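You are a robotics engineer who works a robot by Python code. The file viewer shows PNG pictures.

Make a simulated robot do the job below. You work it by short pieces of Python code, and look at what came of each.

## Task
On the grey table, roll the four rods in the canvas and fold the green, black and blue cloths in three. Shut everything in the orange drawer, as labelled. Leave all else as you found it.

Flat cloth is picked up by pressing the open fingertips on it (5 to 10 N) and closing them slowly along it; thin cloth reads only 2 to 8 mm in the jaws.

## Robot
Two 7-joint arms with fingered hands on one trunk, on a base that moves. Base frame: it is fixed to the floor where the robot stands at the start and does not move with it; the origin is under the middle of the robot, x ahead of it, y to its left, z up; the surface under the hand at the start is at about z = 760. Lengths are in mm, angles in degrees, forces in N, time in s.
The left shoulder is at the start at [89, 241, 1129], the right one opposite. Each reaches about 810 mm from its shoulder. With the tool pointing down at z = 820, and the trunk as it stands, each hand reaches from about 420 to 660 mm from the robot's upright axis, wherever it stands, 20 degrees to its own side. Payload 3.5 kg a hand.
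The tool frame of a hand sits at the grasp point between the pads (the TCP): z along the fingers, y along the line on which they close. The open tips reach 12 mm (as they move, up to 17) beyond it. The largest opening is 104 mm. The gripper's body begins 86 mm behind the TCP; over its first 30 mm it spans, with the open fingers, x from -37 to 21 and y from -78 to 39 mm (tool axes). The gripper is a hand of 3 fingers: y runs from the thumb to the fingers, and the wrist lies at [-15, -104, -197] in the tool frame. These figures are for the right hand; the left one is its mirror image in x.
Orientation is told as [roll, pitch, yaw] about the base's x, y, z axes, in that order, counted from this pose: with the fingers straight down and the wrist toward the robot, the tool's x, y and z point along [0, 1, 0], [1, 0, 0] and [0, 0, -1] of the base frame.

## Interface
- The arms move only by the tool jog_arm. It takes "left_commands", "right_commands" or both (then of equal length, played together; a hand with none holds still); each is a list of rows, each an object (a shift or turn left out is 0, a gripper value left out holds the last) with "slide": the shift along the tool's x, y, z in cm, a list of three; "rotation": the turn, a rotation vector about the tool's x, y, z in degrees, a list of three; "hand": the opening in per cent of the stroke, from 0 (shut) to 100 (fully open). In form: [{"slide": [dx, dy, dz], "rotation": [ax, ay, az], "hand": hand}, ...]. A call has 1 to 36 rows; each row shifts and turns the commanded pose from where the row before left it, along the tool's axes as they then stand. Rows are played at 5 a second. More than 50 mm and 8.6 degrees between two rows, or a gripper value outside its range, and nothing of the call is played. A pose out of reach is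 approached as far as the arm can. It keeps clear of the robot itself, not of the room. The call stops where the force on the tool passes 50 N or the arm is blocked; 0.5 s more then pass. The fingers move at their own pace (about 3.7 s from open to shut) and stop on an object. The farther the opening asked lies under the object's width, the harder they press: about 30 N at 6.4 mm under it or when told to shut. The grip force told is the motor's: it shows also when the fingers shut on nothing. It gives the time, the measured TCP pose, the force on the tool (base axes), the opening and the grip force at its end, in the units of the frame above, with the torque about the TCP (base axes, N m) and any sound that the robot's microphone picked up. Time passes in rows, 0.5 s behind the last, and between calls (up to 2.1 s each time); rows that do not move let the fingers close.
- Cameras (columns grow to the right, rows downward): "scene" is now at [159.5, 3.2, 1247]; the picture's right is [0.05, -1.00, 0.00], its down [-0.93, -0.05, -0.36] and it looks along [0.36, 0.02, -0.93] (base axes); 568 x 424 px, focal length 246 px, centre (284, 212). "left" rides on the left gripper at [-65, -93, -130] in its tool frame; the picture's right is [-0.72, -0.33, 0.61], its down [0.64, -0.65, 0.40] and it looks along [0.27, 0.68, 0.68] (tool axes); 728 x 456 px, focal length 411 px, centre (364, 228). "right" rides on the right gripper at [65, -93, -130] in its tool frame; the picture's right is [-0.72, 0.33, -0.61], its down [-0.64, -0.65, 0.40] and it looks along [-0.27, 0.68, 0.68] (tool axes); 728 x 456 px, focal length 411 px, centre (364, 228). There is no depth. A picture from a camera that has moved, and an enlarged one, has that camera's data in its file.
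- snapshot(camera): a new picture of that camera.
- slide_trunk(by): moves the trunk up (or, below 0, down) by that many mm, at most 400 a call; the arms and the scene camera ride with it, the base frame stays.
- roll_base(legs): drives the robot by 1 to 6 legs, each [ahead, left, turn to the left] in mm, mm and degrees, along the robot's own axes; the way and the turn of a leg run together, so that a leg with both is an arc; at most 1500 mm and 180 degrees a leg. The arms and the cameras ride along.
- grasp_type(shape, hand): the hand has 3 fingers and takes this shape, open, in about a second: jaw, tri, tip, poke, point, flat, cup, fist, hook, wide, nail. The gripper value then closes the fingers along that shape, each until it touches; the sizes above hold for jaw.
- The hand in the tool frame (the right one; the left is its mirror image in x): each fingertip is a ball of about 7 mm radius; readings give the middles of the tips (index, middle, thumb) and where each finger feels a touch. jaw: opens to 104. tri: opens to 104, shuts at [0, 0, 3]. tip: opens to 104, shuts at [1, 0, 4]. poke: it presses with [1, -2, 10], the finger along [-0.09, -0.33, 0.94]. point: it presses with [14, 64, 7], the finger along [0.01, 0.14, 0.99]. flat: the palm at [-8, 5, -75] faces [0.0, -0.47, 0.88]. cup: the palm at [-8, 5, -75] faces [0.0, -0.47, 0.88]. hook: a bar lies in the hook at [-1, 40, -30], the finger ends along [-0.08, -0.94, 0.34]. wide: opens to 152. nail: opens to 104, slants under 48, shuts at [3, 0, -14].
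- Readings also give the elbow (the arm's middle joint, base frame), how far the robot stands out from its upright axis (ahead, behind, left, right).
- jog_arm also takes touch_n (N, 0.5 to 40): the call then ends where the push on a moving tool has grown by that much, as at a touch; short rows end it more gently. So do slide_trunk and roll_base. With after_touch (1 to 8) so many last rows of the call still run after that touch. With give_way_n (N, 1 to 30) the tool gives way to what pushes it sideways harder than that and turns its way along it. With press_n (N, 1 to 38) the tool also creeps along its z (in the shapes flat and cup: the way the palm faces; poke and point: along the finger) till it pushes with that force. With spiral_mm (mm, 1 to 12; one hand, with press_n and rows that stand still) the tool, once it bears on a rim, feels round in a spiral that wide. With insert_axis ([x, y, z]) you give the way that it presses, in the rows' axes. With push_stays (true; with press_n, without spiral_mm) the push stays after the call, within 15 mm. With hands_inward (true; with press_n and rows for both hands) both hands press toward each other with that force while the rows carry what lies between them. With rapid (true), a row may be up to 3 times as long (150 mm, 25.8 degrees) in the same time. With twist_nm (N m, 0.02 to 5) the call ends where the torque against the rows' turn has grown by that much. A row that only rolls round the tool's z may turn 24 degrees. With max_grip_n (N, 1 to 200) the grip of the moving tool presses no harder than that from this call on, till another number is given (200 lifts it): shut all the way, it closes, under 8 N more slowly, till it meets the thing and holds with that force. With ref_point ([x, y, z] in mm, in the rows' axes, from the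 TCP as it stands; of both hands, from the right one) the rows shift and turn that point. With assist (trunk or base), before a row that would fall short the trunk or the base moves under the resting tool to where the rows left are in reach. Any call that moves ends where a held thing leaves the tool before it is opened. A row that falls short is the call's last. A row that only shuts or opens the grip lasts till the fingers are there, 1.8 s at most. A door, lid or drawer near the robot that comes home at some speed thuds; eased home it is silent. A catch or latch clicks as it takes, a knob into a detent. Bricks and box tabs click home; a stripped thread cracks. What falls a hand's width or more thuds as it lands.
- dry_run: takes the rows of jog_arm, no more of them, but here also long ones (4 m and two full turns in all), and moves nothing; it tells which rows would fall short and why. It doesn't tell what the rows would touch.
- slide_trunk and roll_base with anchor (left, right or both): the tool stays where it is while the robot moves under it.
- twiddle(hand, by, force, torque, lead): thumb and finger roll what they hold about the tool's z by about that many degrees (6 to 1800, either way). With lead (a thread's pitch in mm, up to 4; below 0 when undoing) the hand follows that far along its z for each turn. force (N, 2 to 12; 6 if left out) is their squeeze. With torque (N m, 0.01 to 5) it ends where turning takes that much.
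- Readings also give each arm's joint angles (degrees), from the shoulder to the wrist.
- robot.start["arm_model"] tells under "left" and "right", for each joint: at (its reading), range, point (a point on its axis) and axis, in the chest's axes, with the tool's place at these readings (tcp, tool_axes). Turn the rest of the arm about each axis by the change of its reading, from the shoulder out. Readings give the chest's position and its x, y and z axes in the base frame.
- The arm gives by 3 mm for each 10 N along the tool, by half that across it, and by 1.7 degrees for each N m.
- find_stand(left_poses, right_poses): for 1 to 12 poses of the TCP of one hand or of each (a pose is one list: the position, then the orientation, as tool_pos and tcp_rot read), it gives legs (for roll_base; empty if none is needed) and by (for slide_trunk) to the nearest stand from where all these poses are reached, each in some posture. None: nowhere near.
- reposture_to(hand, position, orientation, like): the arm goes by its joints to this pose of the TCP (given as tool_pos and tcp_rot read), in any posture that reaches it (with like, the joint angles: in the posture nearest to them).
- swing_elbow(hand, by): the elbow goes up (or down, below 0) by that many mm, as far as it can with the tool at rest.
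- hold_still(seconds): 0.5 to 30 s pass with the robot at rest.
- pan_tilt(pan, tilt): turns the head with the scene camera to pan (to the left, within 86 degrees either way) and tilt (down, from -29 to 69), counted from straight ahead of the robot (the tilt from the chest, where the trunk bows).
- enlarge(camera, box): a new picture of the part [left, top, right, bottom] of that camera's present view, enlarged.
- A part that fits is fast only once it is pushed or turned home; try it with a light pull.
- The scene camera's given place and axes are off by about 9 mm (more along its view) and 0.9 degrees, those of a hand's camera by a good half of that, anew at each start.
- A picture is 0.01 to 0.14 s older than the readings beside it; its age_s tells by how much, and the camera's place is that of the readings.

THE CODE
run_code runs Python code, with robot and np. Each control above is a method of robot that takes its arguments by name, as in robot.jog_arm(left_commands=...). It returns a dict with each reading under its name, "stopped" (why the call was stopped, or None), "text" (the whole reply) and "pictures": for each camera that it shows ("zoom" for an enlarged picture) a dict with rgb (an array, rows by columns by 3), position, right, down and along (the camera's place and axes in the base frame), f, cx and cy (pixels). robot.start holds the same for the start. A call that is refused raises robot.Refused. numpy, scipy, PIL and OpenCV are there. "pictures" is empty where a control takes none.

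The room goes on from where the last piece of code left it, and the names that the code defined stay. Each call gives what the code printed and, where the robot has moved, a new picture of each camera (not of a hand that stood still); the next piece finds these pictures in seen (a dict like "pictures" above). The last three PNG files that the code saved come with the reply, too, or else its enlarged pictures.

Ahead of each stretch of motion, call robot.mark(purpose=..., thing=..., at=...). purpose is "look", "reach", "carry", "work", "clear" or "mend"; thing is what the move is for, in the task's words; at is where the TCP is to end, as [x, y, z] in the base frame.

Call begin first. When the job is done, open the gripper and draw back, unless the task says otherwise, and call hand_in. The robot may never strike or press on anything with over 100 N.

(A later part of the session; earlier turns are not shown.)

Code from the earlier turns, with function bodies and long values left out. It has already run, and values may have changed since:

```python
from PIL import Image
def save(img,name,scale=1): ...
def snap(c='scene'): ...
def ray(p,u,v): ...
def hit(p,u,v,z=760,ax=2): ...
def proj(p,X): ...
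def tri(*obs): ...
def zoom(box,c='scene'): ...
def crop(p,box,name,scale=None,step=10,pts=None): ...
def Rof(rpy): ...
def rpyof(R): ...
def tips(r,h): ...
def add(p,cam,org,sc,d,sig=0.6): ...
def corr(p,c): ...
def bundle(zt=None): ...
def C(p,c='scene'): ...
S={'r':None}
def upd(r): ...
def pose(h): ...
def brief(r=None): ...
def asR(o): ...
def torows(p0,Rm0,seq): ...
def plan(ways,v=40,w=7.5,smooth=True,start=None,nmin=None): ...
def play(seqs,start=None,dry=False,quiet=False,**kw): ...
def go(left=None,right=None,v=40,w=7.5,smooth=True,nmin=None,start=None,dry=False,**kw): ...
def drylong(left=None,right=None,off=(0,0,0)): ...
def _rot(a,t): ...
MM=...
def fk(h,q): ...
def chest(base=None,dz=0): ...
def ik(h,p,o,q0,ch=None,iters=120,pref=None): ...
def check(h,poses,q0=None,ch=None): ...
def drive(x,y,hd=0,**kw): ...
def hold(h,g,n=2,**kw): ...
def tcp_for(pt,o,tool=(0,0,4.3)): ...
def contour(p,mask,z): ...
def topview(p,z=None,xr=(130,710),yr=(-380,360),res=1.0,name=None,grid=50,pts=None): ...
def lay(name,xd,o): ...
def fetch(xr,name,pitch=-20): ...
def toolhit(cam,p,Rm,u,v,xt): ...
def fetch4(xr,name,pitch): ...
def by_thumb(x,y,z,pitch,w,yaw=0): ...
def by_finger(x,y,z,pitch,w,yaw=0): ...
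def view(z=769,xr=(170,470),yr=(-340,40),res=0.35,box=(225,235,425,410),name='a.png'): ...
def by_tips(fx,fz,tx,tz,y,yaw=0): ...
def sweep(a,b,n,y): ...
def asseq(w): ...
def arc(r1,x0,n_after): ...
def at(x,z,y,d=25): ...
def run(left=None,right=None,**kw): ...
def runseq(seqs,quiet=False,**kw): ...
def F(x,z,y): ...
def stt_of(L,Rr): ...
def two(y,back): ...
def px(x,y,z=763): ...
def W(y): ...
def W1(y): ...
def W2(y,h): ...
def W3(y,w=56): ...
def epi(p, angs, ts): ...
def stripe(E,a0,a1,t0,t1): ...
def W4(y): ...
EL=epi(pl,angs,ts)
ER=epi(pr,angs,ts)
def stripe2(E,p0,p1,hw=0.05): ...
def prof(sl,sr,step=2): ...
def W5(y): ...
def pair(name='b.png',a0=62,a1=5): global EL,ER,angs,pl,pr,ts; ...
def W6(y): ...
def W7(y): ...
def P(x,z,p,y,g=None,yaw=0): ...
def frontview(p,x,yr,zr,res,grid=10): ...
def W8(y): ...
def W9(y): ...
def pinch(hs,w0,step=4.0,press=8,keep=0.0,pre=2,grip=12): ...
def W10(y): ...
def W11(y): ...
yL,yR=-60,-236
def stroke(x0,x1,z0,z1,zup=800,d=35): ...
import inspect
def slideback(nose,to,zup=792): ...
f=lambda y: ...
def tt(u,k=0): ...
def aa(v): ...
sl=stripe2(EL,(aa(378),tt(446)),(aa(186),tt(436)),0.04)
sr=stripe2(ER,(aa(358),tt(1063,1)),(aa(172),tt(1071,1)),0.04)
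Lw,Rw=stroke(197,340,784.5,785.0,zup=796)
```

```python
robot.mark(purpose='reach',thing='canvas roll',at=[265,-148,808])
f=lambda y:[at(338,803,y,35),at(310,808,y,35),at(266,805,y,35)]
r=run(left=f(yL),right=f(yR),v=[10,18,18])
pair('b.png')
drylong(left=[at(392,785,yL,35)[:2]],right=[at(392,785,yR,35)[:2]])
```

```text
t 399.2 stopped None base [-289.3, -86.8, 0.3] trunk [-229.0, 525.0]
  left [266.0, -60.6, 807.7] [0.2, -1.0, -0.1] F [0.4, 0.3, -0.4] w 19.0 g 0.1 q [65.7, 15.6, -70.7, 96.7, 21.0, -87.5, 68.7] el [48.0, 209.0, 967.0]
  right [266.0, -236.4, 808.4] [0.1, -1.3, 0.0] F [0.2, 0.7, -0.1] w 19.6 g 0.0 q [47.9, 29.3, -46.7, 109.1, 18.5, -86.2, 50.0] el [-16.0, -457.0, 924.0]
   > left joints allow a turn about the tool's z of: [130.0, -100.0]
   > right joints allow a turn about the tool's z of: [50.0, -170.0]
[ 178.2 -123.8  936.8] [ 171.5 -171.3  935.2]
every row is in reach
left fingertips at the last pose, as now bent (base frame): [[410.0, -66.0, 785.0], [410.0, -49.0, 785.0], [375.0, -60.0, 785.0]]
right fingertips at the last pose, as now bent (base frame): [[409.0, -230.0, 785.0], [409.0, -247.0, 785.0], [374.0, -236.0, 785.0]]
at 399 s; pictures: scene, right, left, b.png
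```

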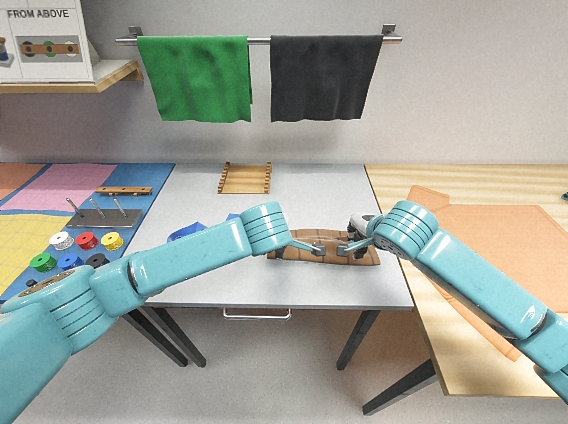

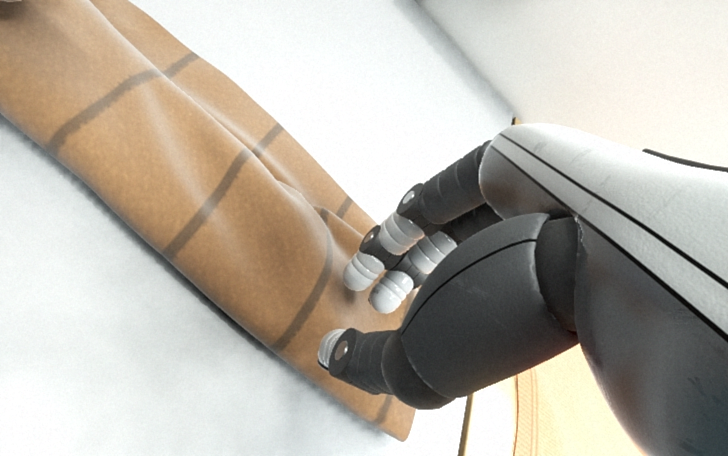

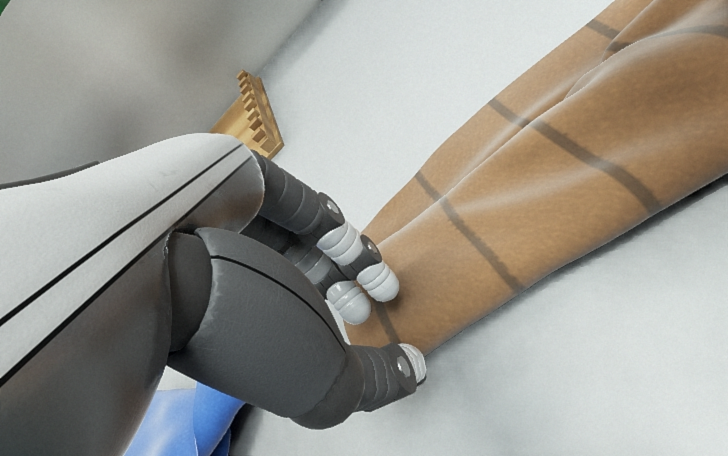

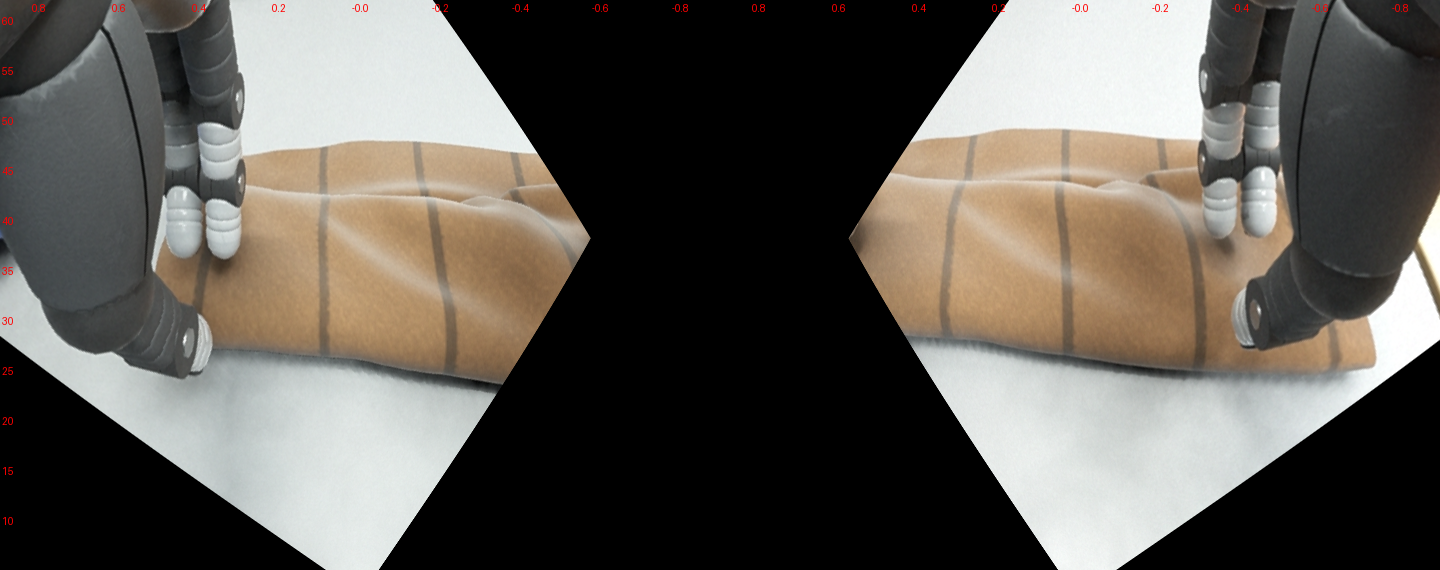

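```python
robot.mark(purpose='work',thing='canvas roll',at=[391,-148,789])
Lw,Rw=stroke(262,391,784.7,785.3,zup=797)
r=run(left=Lw,right=Rw,v=[12,5,7],smooth=False)
pair('b.png')
view(z=775,xr=(180,480),yr=(-340,40),box=(235,205,425,325))
```

```text
t 404.1 stopped None base [-289.3, -86.8, 0.3] trunk [-229.0, 525.0]
  left [391.8, -59.8, 789.7] [0.2, -0.9, -0.1] F [-1.0, 0.4, 0.4] w 19.6 g 0.1 q [73.9, 2.2, -67.6, 54.2, 26.6, -64.7, 52.8] el [74.0, 139.0, 1002.0]
  right [391.6, -235.4, 789.2] [-0.4, -0.7, 0.1] F [-0.4, -0.5, -0.1] w 20.1 g 0.0 q [62.1, 16.6, -47.4, 69.8, 22.2, -68.7, 37.5] el [46.0, -393.0, 960.0]
   > left joints allow a turn about the tool's z of: [50.0, -30.0]
   > right joints allow a turn about the tool's z of: [60.0, -70.0]
[ 304.2 -123.1  919. ] [ 298.1 -169.3  916.3]
at 404 s; pictures: scene, right, left, b.png, a.png
```

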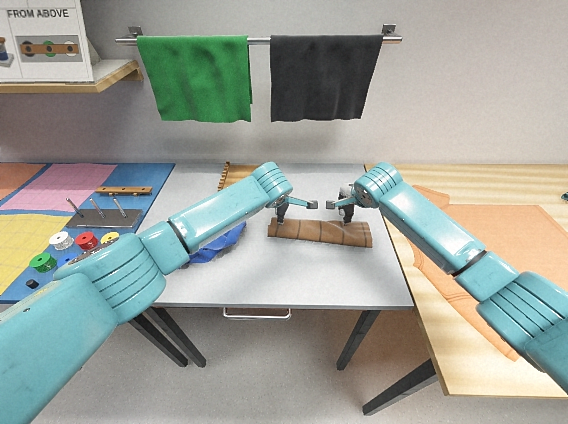

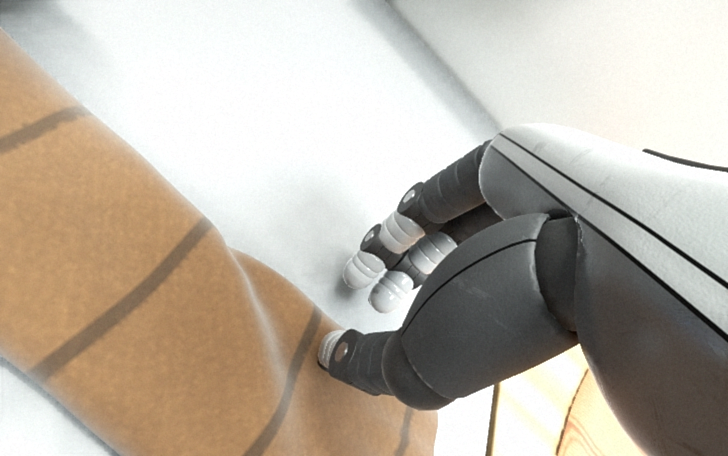

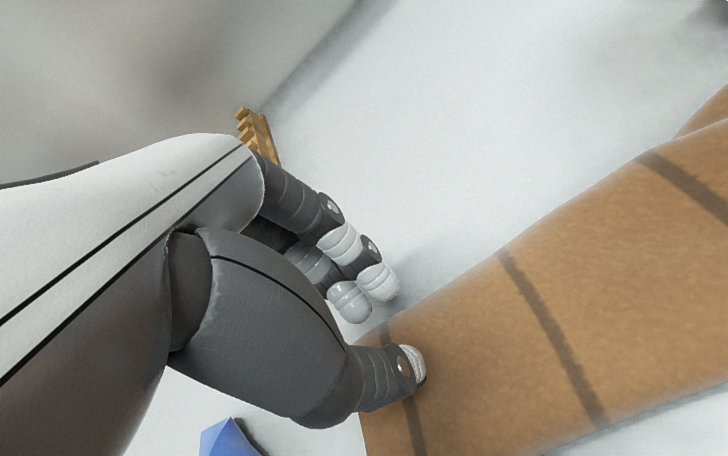

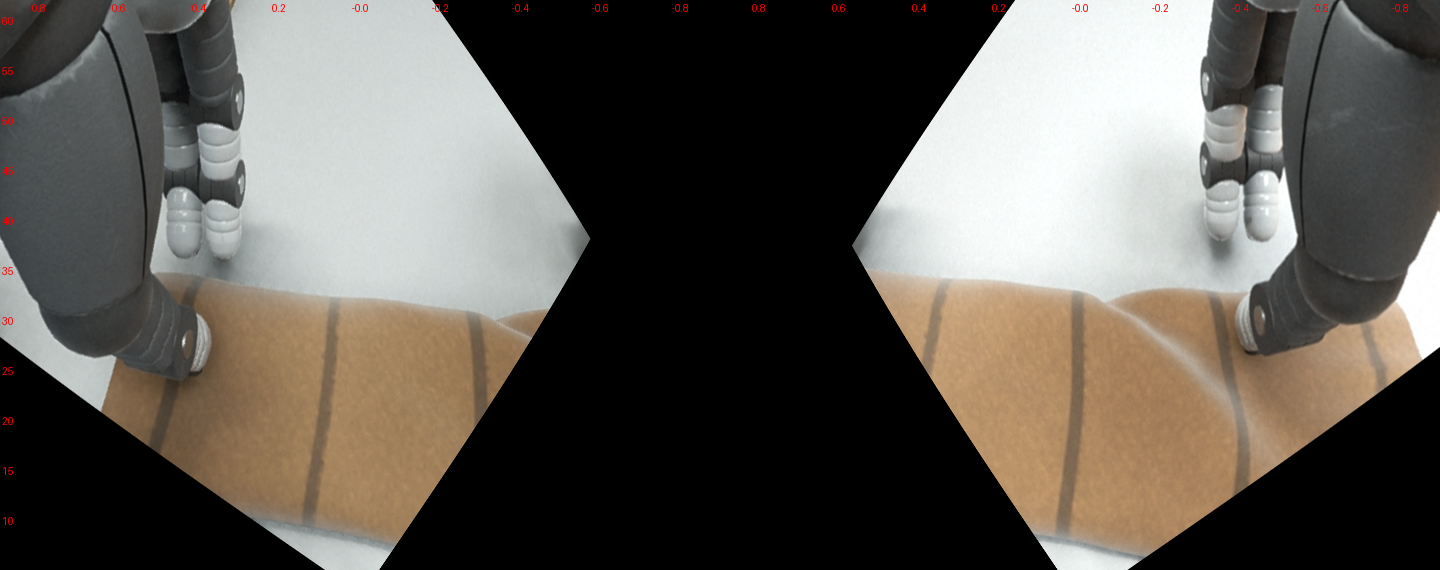

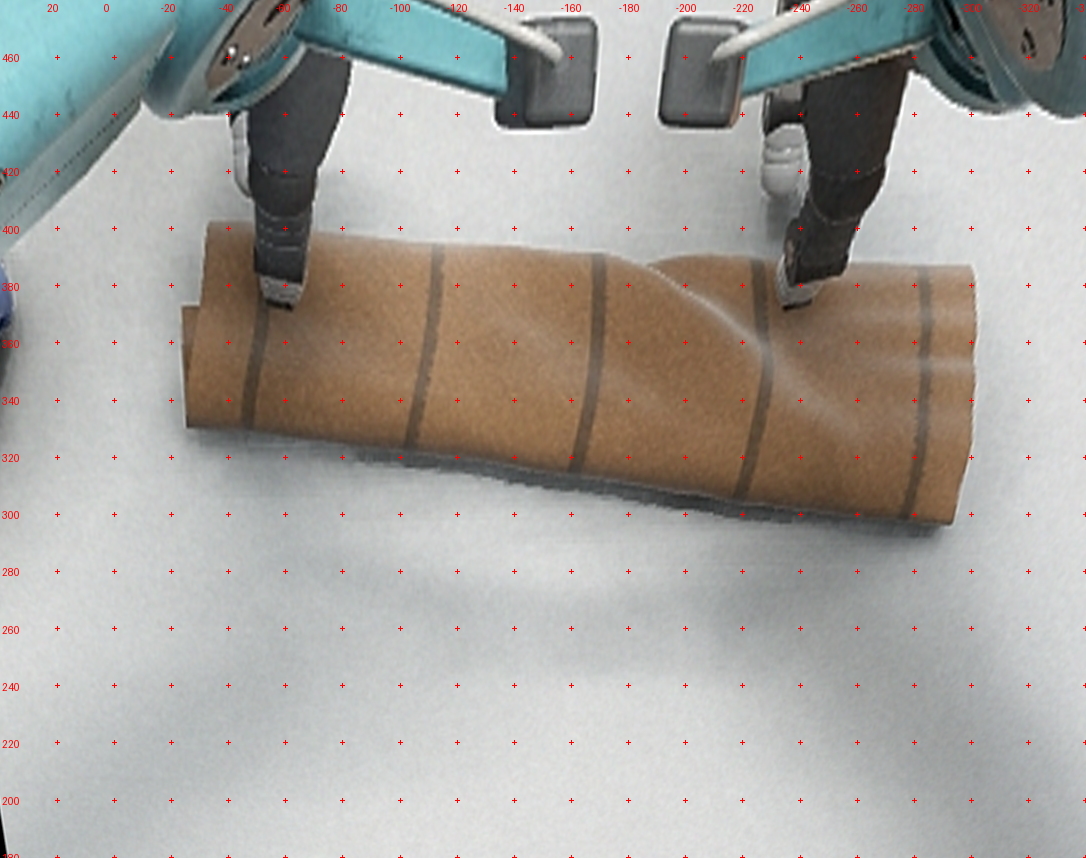

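```python
robot.mark(purpose='carry',thing='canvas roll',at=[228,-148,775])
def fw(y,xn,xe):
    return [by_finger(xn+10,y,803,0,60),by_finger(xn+14,y,803,0,100),by_finger(xn+14,y,772,0,100),by_finger(xe+8,y,771,0,100),by_finger(xe+14,y,812,0,100)]
Lw=fw(yL,399,272);Rw=fw(yR,389,272)
r=run(left=Lw,right=Rw,v=[12,12,9,11,16],nmin=[5,8,0,0,0],smooth=False)
view(z=775,xr=(130,430),yr=(-340,40),box=(235,215,425,335))
```

```text
t 411.1 stopped None base [-289.3, -86.8, 0.2] trunk [-229.0, 525.0]
  left [229.0, -60.0, 814.5] [-0.4, -0.1, 0.4] F [-0.5, 0.2, -1.1] w 96.1 g 0.1 q [63.1, 17.1, -70.1, 105.4, 20.0, -93.8, 71.4] el [39.0, 217.0, 957.0]
  right [229.0, -236.0, 814.5] [0.1, -0.4, 0.0] F [-0.1, -0.4, -0.4] w 97.8 g 0.1 q [45.0, 31.5, -46.6, 117.6, 18.3, -91.3, 52.7] el [-29.0, -468.0, 920.0]
   > left joints allow a turn about the tool's z of: [160.0, -130.0]
   > right joints allow a turn about the tool's z of: [40.0, -220.0]
at 411 s; pictures: scene, right, left, a.png
```

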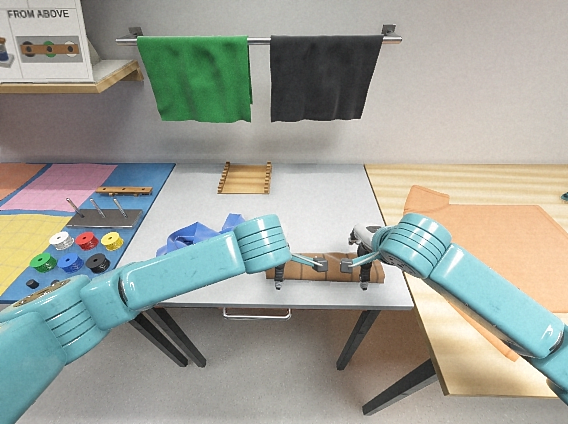

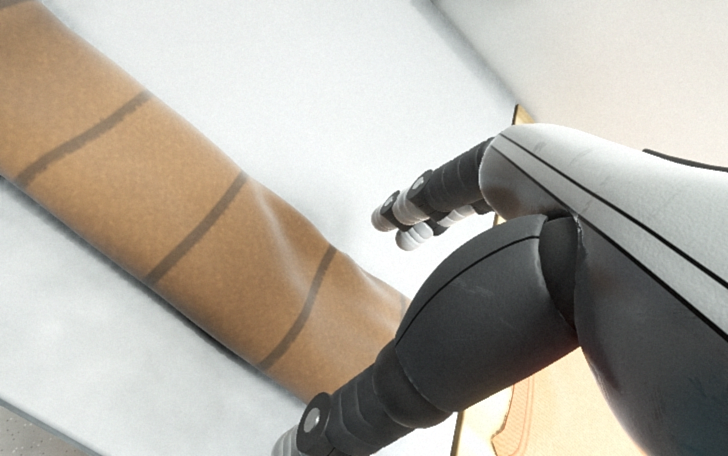

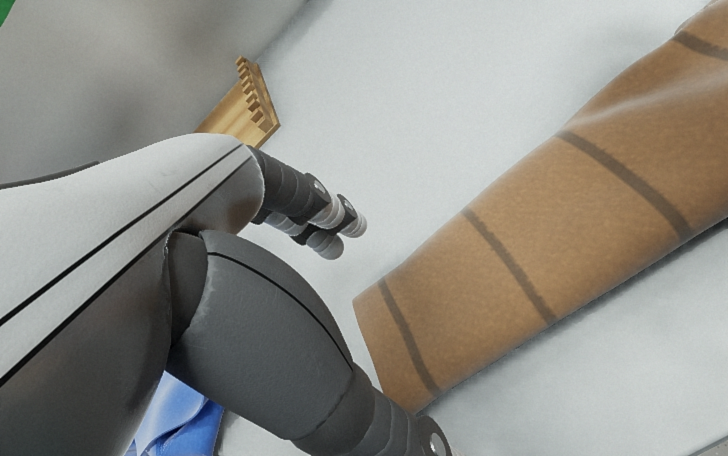

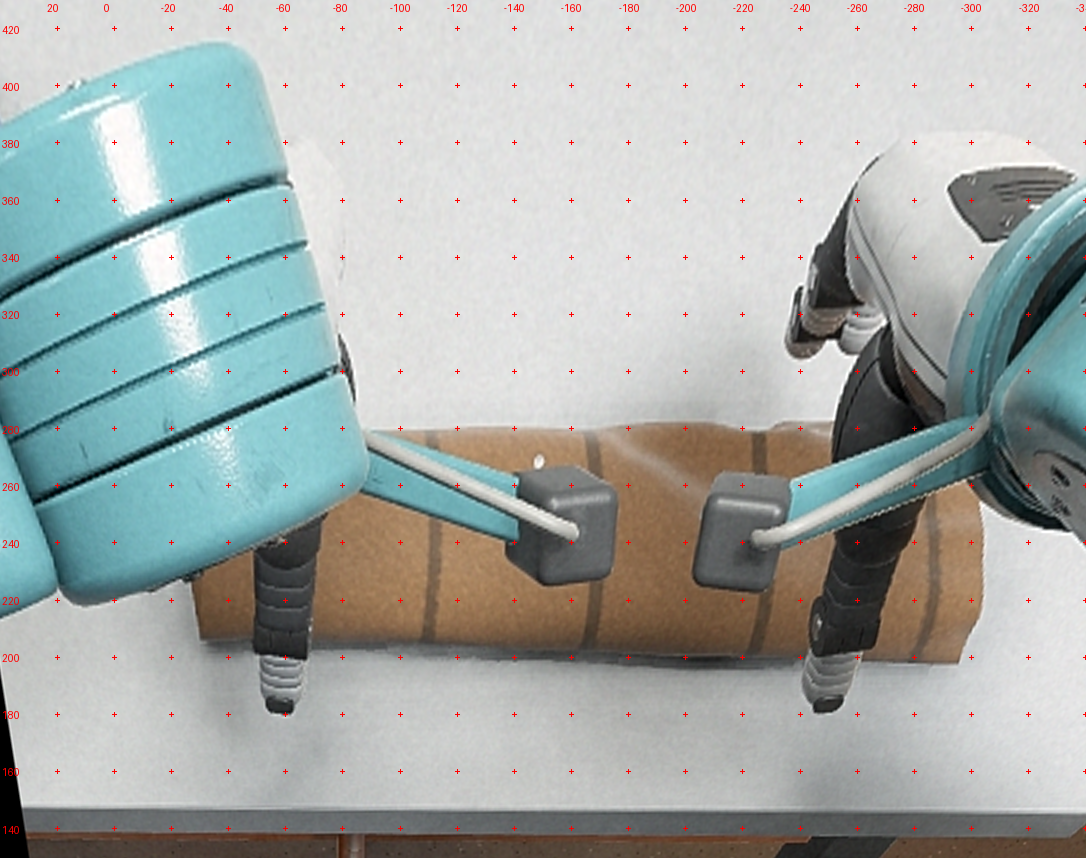

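```python
print(S['r']['text'])
for bx in(-400,-440):
  for dz in(0,-60,-120):
    print('base',bx,'dz',dz)
    check('left',[([60,10,760],[0,-45,0]),([110,10,690],[0,-72,0]),([164,10,678],[0,-72,0]),([40,10,678],[0,-72,0])],ch=chest([bx,-87,0],dz))
print(robot.find_stand(left_poses=[[164,10,678,0,-72,0],[110,10,690,0,-72,0]])['text'])
```

```text
t: 411.1
left_tool_pos: [229.0, -60.0, 814.5]
left_tcp_rot: [-0.4, -0.1, 0.4]
left_ft_force: [-0.5, 0.2, -1.1]
left_wrist_torque: [-0.07, -0.16, -0.04]
left_width: 96.1
left_grip_force: 0.1
left_shape: jaw
left_fingertips: [[-5.7, 56.7, 3.1], [10.9, 58.0, 4.2], [0.8, -58.4, 1.5]]
left_joint angles: [63.1, 17.1, -70.1, 105.4, 20.0, -93.8, 71.4]
left_elbow: [39.0, 217.0, 957.0]
right_tool_pos: [229.0, -236.0, 814.5]
right_tcp_rot: [0.1, -0.4, 0.0]
right_ft_force: [-0.1, -0.4, -0.4]
right_wrist_torque: [0.07, -0.03, 0.02]
right_width: 97.8
right_grip_force: 0.1
right_shape: jaw
right_fingertips: [[5.2, 55.0, 4.4], [-11.1, 57.8, 4.6], [0.3, -58.0, 2.2]]
right_joint angles: [45.0, 31.5, -46.6, 117.6, 18.3, -91.3, 52.7]
right_elbow: [-29.0, -468.0, 920.0]
left joints allow a turn about the tool's z of: [160.0, -130.0]
right joints allow a turn about the tool's z of: [40.0, -220.0]
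trunk travel left (down, up): [-229.0, 525.0]
robot x, y, heading: [-289.3, -86.8, 0.2]
stands out: [590.0, 240.0, 360.0, 450.0]
chest position: [-217.9, -88.9, 1135.2]
chest axes: [[0.9815, 0.0077, -0.1911], [-0.0079, 1.0, 0.0], [0.1911, 0.0015, 0.9816]]
head pan, tilt: [0.1, 45.0]
base -400 dz 0
l [ 60  10 760] [  0. -45.   0.] q [ 11.  27. -58. 114. -67. -61.  85.] err 0 0 elb [-297.  264.  851.] wr [-153.   25.  826.]
l [110  10 690] [  0. -72.   0.] q [  26.   13.  -75.   58. -101.  -80.  137.] err 0 0 elb [-223.  194.  844.] wr [-110.   25.  652.]
l [164  10 678] [  0. -72.   0.] q [ 35.   5. -79.  38. -97. -79. 147.] err 0 0 elb [-183.  148.  856.] wr [-56.  25. 640.]
l [ 40  10 678] [  0. -72.   0.] q [  18.   15.  -75.   63. -106.  -85.  134.] err 0 0 elb [-267.  204.  836.] wr [-180.   25.  640.]
base -400 dz -60
l [ 60  10 760] [  0. -45.   0.] q [ 11.  26. -55. 125. -59. -64.  71.] err 0 0 elb [-294.  264.  791.] wr [-153.   25.  826.]
l [110  10 690] [  0. -72.   0.] q [  23.   21.  -69.   80. -100.  -73.  123.] err 0 0 elb [-238.  233.  789.] wr [-110.   25.  652.]
l [164  10 678] [  0. -72.   0.] q [ 32.  16. -72.  67. -96. -72. 130.] err 0 0 elb [-197.  209.  796.] wr [-56.  25. 640.]
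l [ 40  10 678] [  0. -72.   0.] q [  15.   23.  -71.   85. -106.  -78.  122.] err 0 0 elb [-281.  243.  784.] wr [-180.   25.  640.]
base -400 dz -120
l [ 60  10 760] [  0. -45.   0.] q [ 12.  23. -51. 135. -52. -68.  57.] err 0 0 elb [-289.  248.  725.] wr [-153.   25.  826.]
l [110  10 690] [  0. -72.   0.] q [ 20.  24. -63.  96. -97. -66. 112.] err 0 0 elb [-252.  252.  732.] wr [-110.   25.  652.]
l [164  10 678] [  0. -72.   0.] q [ 29.  21. -65.  85. -94. -65. 118.] err 0 0 elb [-210.  237.  738.] wr [-56.  25. 640.]
l [ 40  10 678] [  0. -72.   0.] q [  12.   27.  -67.  101. -103.  -72.  111.] err 0 0 elb [-294.  264.  731.] wr [-180.   25.  640.]
base -440 dz 0
l [ 60  10 760] [  0. -45.   0.] q [ 17.  25. -58. 109. -62. -59.  85.] err 0 0 elb [-304.  259.  852.] wr [-153.   25.  826.]
l [110  10 690] [  0. -72.   0.] q [ 32.  10. -76.  49. -98. -78. 141.] err 0 0 elb [-236.  175.  852.] wr [-110.   25.  652.]
l [164  10 678] [  0. -72.   0.] q [ 41.  -7. -85.  11. -92. -78. 161.] err 2 1 elb [-198.   86.  878.] wr [-57.  26. 643.]
l [ 40  10 678] [  0. -72.   0.] q [  23.   13.  -76.   58. -103.  -83.  137.] err 0 0 elb [-280.  193.  840.] wr [-180.   25.  640.]
base -440 dz -60
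l [ 60  10 760] [  0. -45.   0.] q [ 19.  26. -55. 120. -53. -64.  73.] err 0 0 elb [-297.  263.  795.] wr [-153.   25.  826.]
l [110  10 690] [  0. -72.   0.] q [ 29.  18. -70.  73. -97. -71. 126.] err 0 0 elb [-250.  221.  794.] wr [-110.   25.  652.]
l [164  10 678] [  0. -72.   0.] q [ 37.  12. -73.  57. -94. -71. 135.] err 0 0 elb [-209.  190.  806.] wr [-56.  25. 640.]
l [ 40  10 678] [  0. -72.   0.] q [  20.   21.  -71.   80. -102.  -76.  124.] err 0 0 elb [-295.  235.  785.] wr [-180.   25.  640.]
base -440 dz -120
l [ 60  10 760] [  0. -45.   0.] q [ 20.  24. -51. 130. -46. -69.  60.] err 0 0 elb [-286.  254.  734.] wr [-153.   25.  826.]
l [110  10 690] [  0. -72.   0.] q [ 26.  22. -63.  90. -94. -64. 114.] err 0 0 elb [-264.  243.  736.] wr [-110.   25.  652.]
l [164  10 678] [  0. -72.   0.] q [ 35.  19. -66.  77. -92. -64. 121.] err 0 0 elb [-221.  224.  747.] wr [-56.  25. 640.]
l [ 40  10 678] [  0. -72.   0.] q [  17.   25.  -66.   97. -100.  -70.  113.] err 0 0 elb [-307.  257.  731.] wr [-180.   25.  640.]
legs: []
by: -100.0
at 411 s; pictures: scene
```

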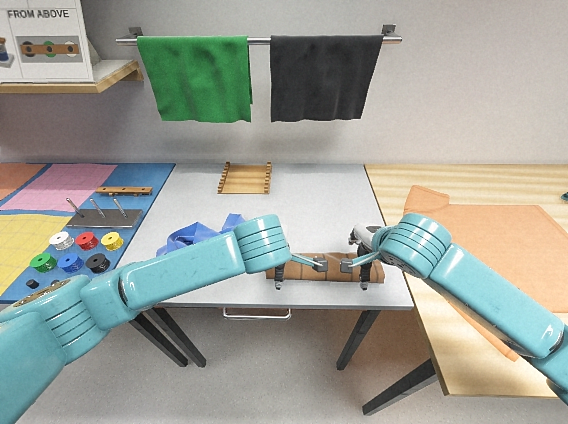

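```python
print(MM['left']['rg'])
robot.mark(purpose='reach',thing='orange drawer handle',at=[112,5,682])
drive(-400,-87);brief()
Lw=[([88,-40,803],[0,-22,0],34),([75,-8,735],[0,-55,0],34),([112,5,682],[0,-74,0],34)]
go(left=Lw,v=30,w=7,dry=True)
```

```text
[[ -66.  170.]
 [ -23.  147.]
 [-147.  147.]
 [   2.  144.]
 [-164.  164.]
 [-115.  115.]
 [-172.  172.]]
t 412.6 stopped None base [-400.0, -94.0, 0.3] trunk [-229.0, 525.0]
  left [115.4, -60.8, 814.9] [-0.3, -0.1, 0.4] F [-0.5, 0.2, -0.7] w 96.1 g 0.0 q [63.1, 17.1, -70.1, 105.4, 20.0, -93.9, 71.4] el [-74.0, 216.0, 957.0]
  right [115.4, -237.1, 814.6] [0.1, -0.4, 0.0] F [-0.4, -0.1, -0.1] w 97.8 g 0.1 q [45.0, 31.5, -46.6, 117.5, 18.3, -91.3, 52.7] el [-143.0, -469.0, 920.0]
11 rows: every row is in reach
left fingertips at the last pose, as now bent (base frame): [[131.0, -1.0, 736.0], [132.0, 16.0, 737.0], [98.0, 5.0, 626.0]]
at 413 s; pictures: scene, right, left
```

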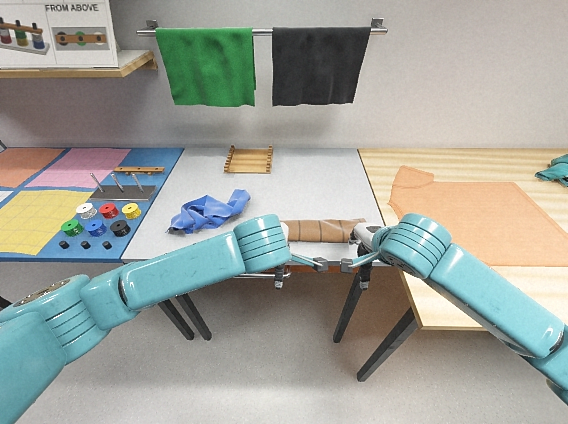

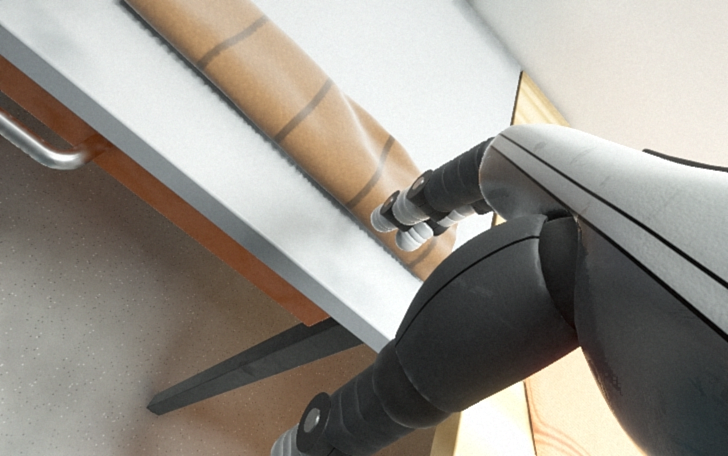

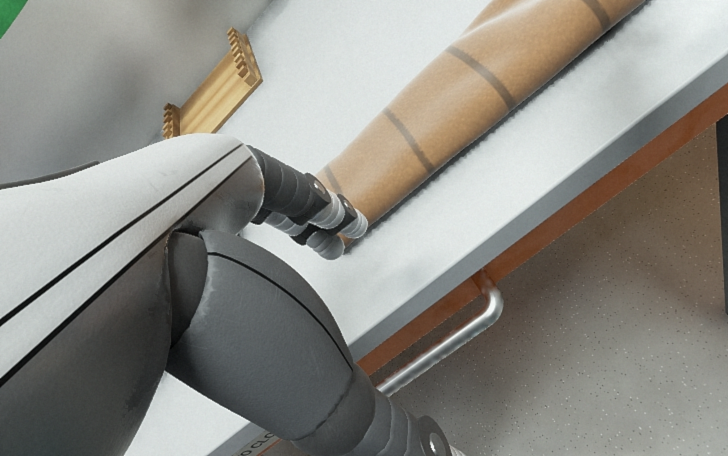

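```python
hA=C(seen['left'],'left')
r=run(left=Lw,v=28,w=6.5)
hB=C(snap('left'),'left')
for q in([158,-40,678],[158,0,678],[158,-70,678]): print(q,proj(hA,q),proj(hB,q))
```

```text
t 416.1 stopped None base [-400.5, -94.0, 0.3] trunk [-229.0, 525.0]
  left [113.0, 5.0, 681.7] [-0.4, -74.1, 0.3] F [-0.3, 1.6, -1.2] w 33.6 g 0.0 q [38.6, 8.6, -102.2, 47.7, -78.1, -93.6, 142.3] el [-180.0, 169.0, 861.0]
  right [115.1, -237.0, 814.3] [0.1, -0.4, 0.0] F [-0.7, -0.1, 0.2] w 97.8 g 0.0 q [44.9, 31.5, -46.6, 117.5, 18.3, -91.3, 52.7] el [-143.0, -469.0, 920.0]
   > left joints allow a turn about the tool's z of: [320.0, -40.0]
[158, -40, 678] [453.1 340.9] [506.9 277.4]
[158, 0, 678] [410.6 371.5] [439.4 328. ]
[158, -70, 678] [487.2 316.3] [562.8 235.5]
at 416 s; pictures: scene, left
```

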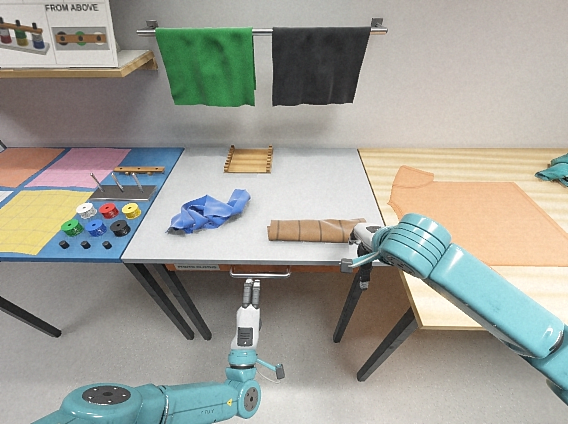

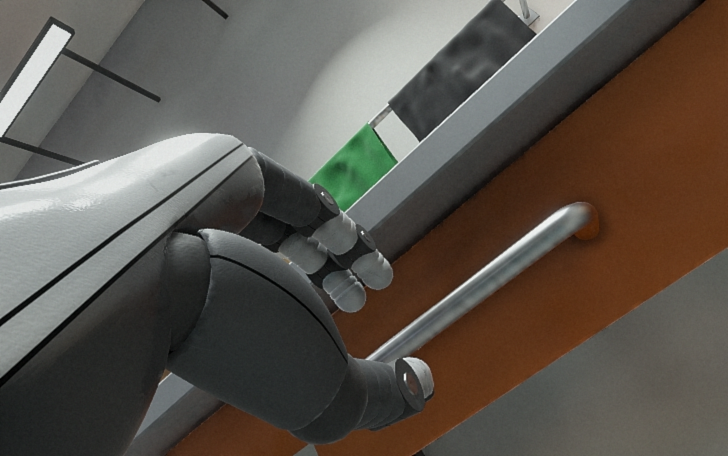

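```python
def bar(p,pts):
    out=[]
    for u,v in pts:
        o,d=ray(p,u,v);out.append((o[[0,2]],d[[0,2]]/np.linalg.norm(d[[0,2]])))
    return out
A=bar(hA,[(410,372),(453,342),(480,323)]);B=bar(hB,[(400,346),(440,318),(507,268)])
M=np.zeros((2,2));b=np.zeros(2)
for o,d in A+B:
    Pm=np.eye(2)-np.outer(d,d);M+=Pm;b+=Pm@o
print(np.linalg.solve(M,b))
crop(hA,(370,260,520,410),'a.png',5,10);crop(hB,(360,190,620,400),'b.png',4,10)
print(hit(hB,600,290,200,0),hit(hB,700,255,200,0),hit(hB,480,410,200,0), hit(hB,600,100,200,0),hit(hB,587,221,200,0))
```

```text
[155.9 681.3]
a.png (370, 260, 520, 410) scale 5
b.png (360, 190, 620, 400) scale 4
[200.  -67.6 654.9] [ 200.  -109.8  643.3] [200.   19.  639.8] [ 200.  -134.7  732.6] [200.  -86.2 685.4]
at 416 s; pictures: a.png, b.png
```

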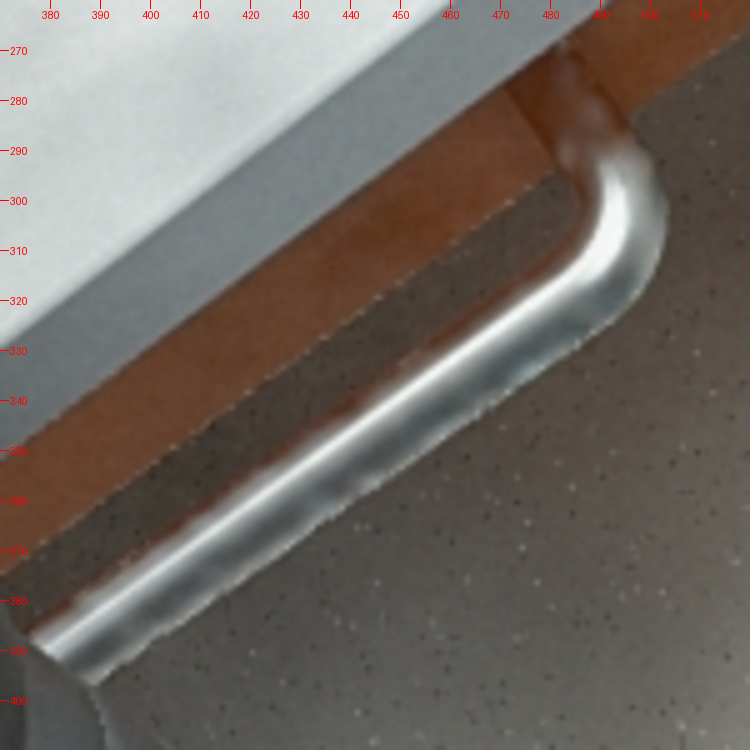

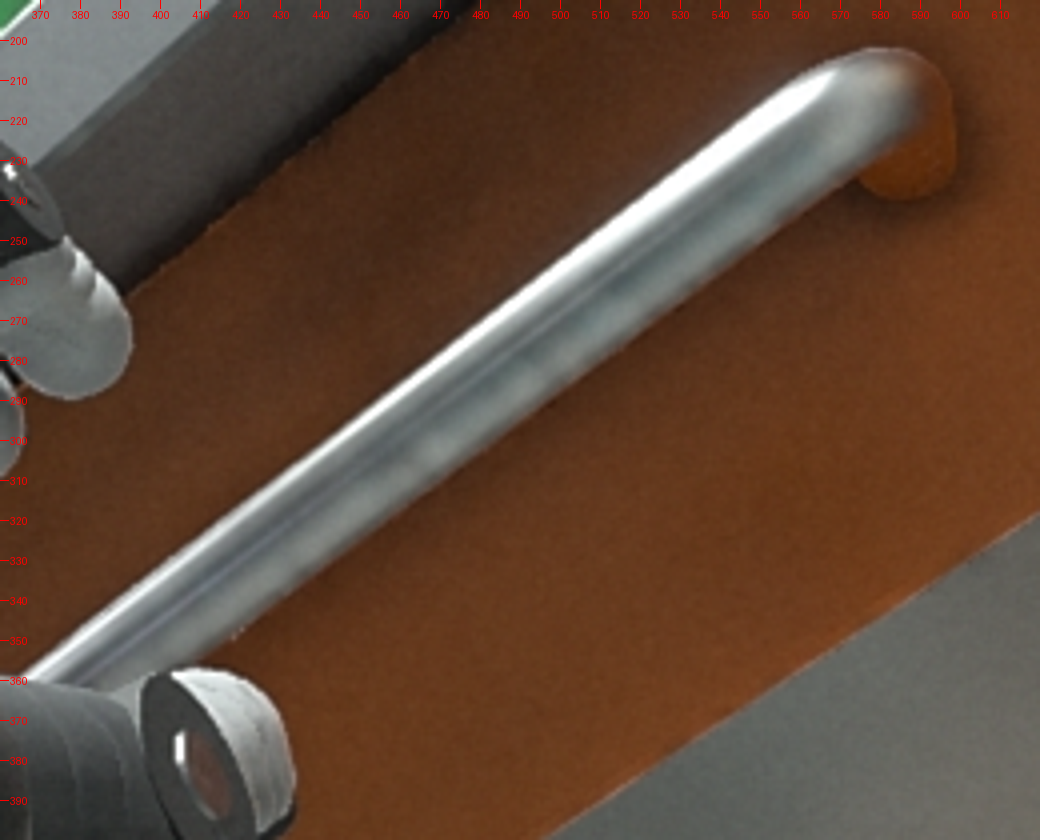

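```python
robot.mark(purpose='reach',thing='orange drawer handle',at=[161,0,680])
r=go(left=[([145,1,681],[0,-74,0],32),([161,0,680],[0,-74,0],32)],v=[12,6],touch_n=8)
if not r['stopped']:
    r=hold('left',0,2,max_grip_n=25);brief()
```

```text
t 418.4 stopped None base [-400.5, -94.0, 0.4] trunk [-229.0, 525.0]
  left [160.4, 0.9, 680.3] [-0.4, -74.1, 0.2] F [-0.6, 0.1, -0.3] w 32.1 g 0.0 q [40.8, 0.2, -100.4, 29.5, -77.2, -87.2, 151.6] el [-169.0, 125.0, 867.0]
  right [115.1, -236.9, 814.3] [0.1, -0.4, 0.0] F [0.1, -0.2, 0.0] w 97.8 g 0.1 q [45.0, 31.5, -46.6, 117.5, 18.3, -91.3, 52.7] el [-143.0, -469.0, 920.0]
   > left joints allow a turn about the tool's z of: [300.0, -20.0]
t 420.7 stopped None base [-400.5, -94.0, 0.3] trunk [-229.0, 525.0]
  left [160.6, 1.1, 677.0] [0.0, -73.7, -0.1] F [2.5, -0.5, -6.9] w 0.8 g 24.7 q [40.5, -0.3, -100.5, 28.2, -77.1, -87.0, 152.2] el [-170.0, 122.0, 867.0]
  right [115.9, -236.9, 814.2] [0.1, -0.3, 0.0] F [-0.3, 0.0, 0.1] w 97.8 g 0.1 q [45.0, 31.5, -46.6, 117.6, 18.3, -91.4, 52.7] el [-143.0, -469.0, 920.0]
   > left_mean force: [0.84, 0.0, -1.41]
   > left_touch: [-, -, [-0.2, -4.8, -5.2]]
   > right_mean force: [-0.14, -0.13, 0.01]
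   > left joints allow a turn about the tool's z of: [300.0, -20.0]
at 421 s; pictures: scene, left
```

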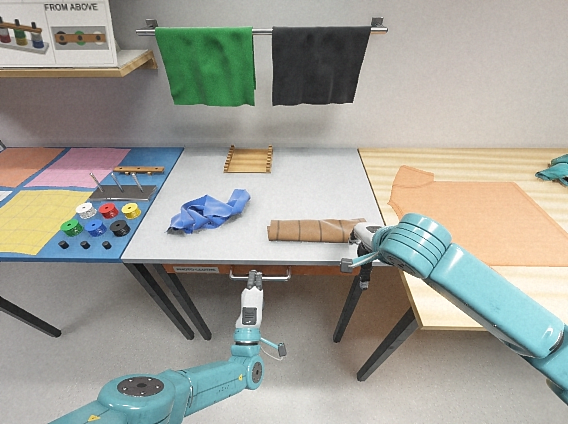

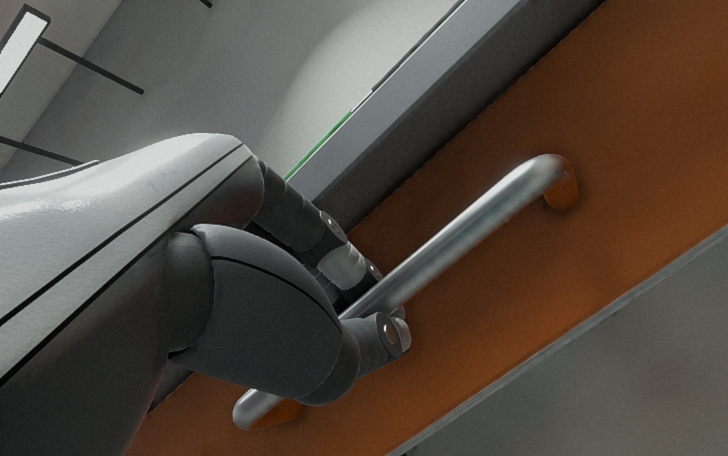

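```python
robot.mark(purpose='work',thing='orange drawer',at=[-130,0,680])
r=go(left=[([150,1,680],[0,-74,0],None),([35,1,680],[0,-74,0],None)],v=[5,14],give_way_n=6)
```

```text
t 423.4 stopped None base [-397.3, -90.6, 0.4] trunk [-229.0, 525.0]
  left [37.3, 1.5, 674.9] [0.5, -76.7, 0.1] F [2.7, 2.9, 0.1] w 0.2 g 25.1 q [31.3, 9.5, -103.2, 51.5, -84.0, -102.8, 138.1] el [-216.0, 174.0, 846.0]
  right [115.3, -236.8, 814.0] [0.1, -0.3, 0.0] F [-0.3, -0.2, 0.1] w 97.8 g 0.0 q [44.9, 31.5, -46.6, 117.5, 18.3, -91.3, 52.7] el [-143.0, -469.0, 920.0]
   > left_touch: [[-9.5, 8.2, -12.0], -, -]
   > left joints allow a turn about the tool's z of: [260.0, -40.0]
at 423 s; pictures: scene, left
```

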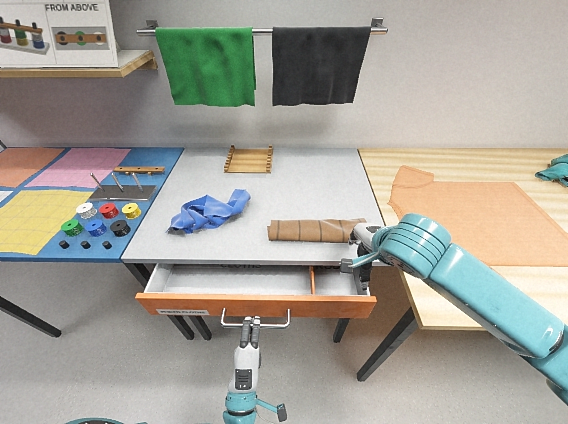

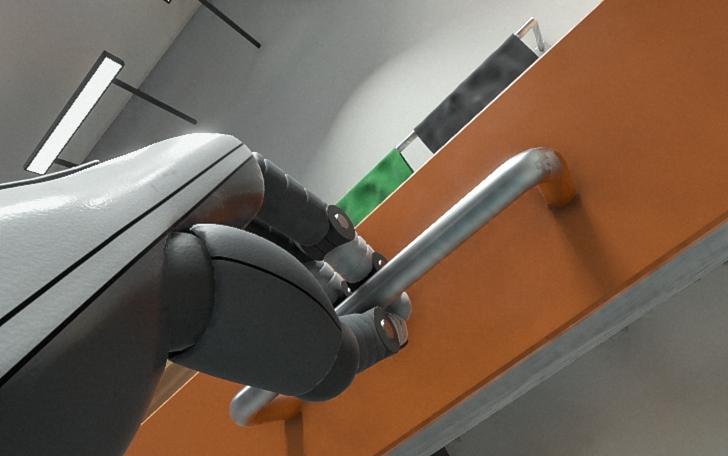

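```python
robot.mark(purpose='work',thing='orange drawer',at=[-190,0,678])
r=drive(-625,-92,touch_n=10);brief()
z=zoom([150,170,400,330]);Image.fromarray(z['rgb']).save('a.png')
```

```text
t 432.2 stopped None base [-632.6, -90.3, 0.3] trunk [-229.0, 525.0]
  left [-195.0, 0.1, 674.7] [0.6, -76.7, 0.0] F [1.2, 3.1, -0.2] w 0.0 g 24.8 q [31.2, 9.6, -103.2, 51.6, -84.1, -102.9, 138.1] el [-448.0, 173.0, 846.0]
  right [-115.8, -238.3, 814.0] [0.1, -0.3, 0.0] F [0.0, -0.5, 0.1] w 97.8 g 0.0 q [45.0, 31.5, -46.6, 117.5, 18.3, -91.3, 52.7] el [-375.0, -470.0, 920.0]
   > left_touch: [[-6.1, 6.4, -13.3], -, -]
at 432 s; pictures: scene, right, left, a.png
```

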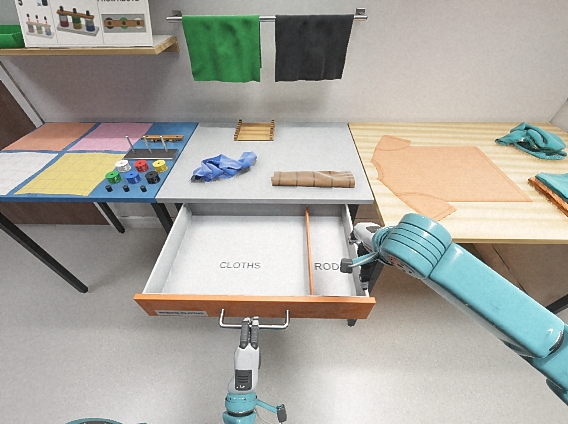

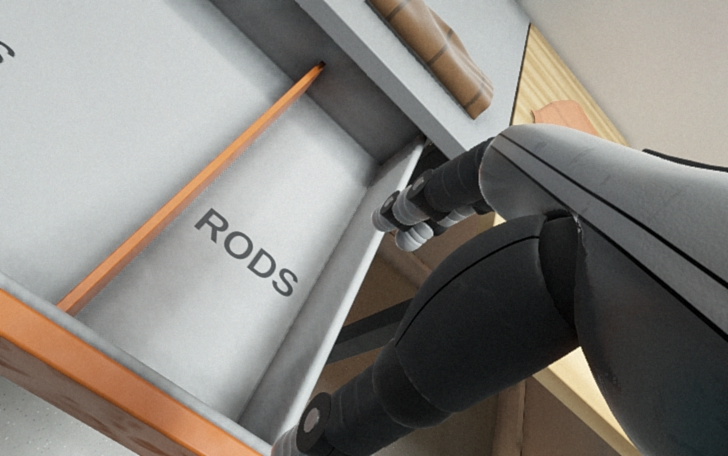

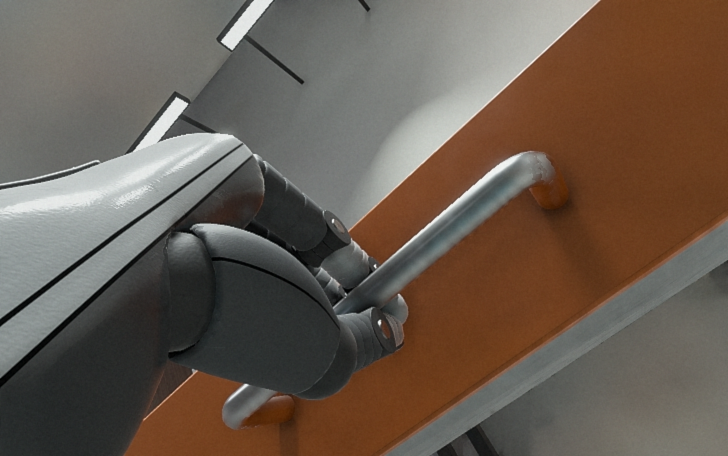

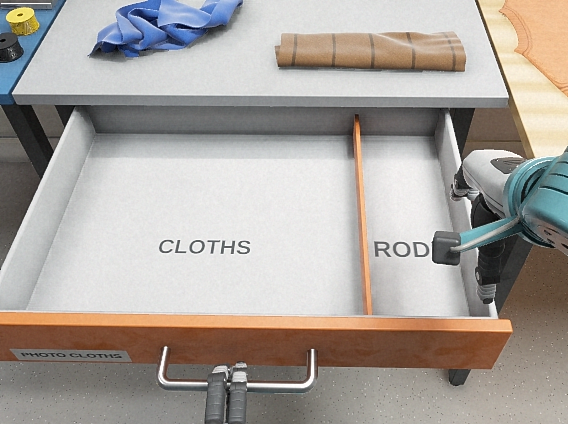

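```python
zs=C(zoom([190,185,390,335]));Image.fromarray(zs['rgb']).resize((1136,848),Image.BICUBIC).save('a.png')
rc=C(snap('right'),'right');crop(rc,(0,0,480,456),'b.png',2.4,20)
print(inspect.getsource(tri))
```

```text
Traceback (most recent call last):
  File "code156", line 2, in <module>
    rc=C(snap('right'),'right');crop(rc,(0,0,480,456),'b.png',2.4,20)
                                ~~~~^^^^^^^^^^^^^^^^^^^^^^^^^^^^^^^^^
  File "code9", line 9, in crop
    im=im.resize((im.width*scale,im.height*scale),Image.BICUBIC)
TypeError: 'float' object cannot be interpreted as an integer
at 432 s; pictures: a.png
```

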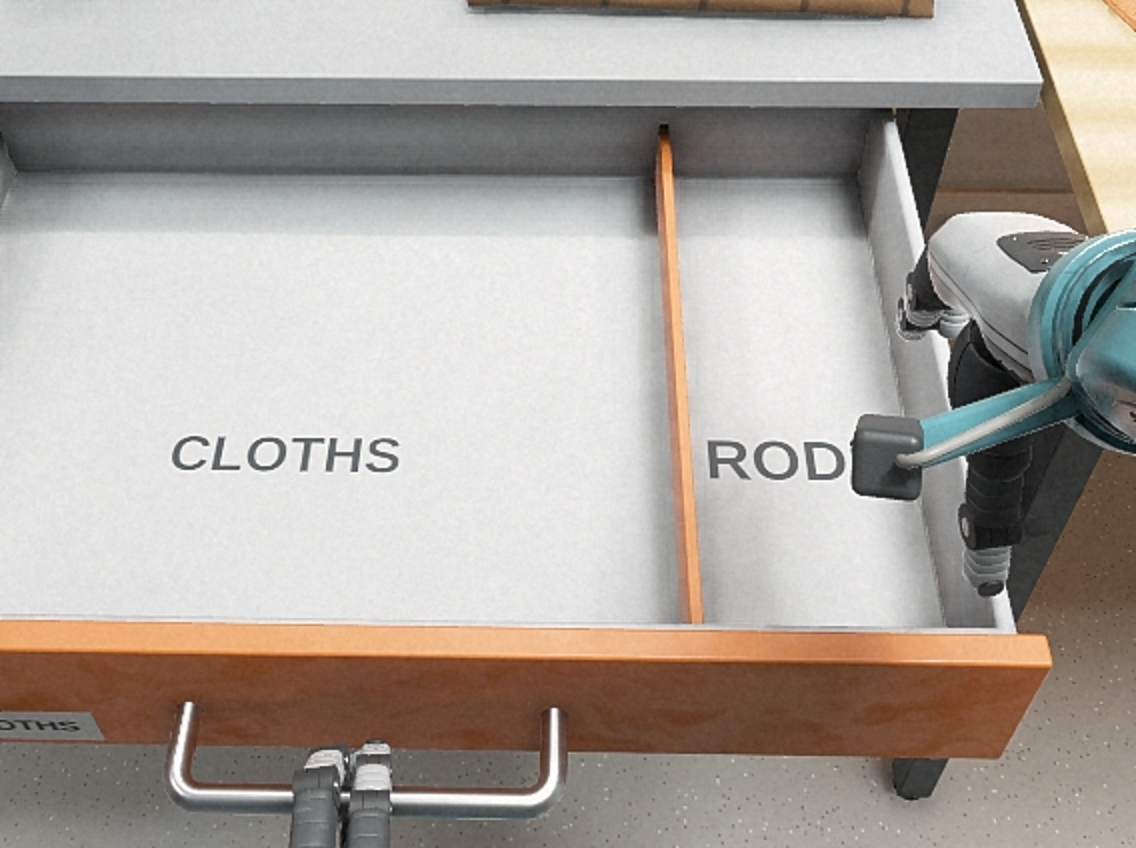

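```python
crop(rc,(0,20,460,456),'b.png',3,20)
```

```text
b.png (0, 20, 460, 456) scale 3
at 432 s; pictures: b.png
```

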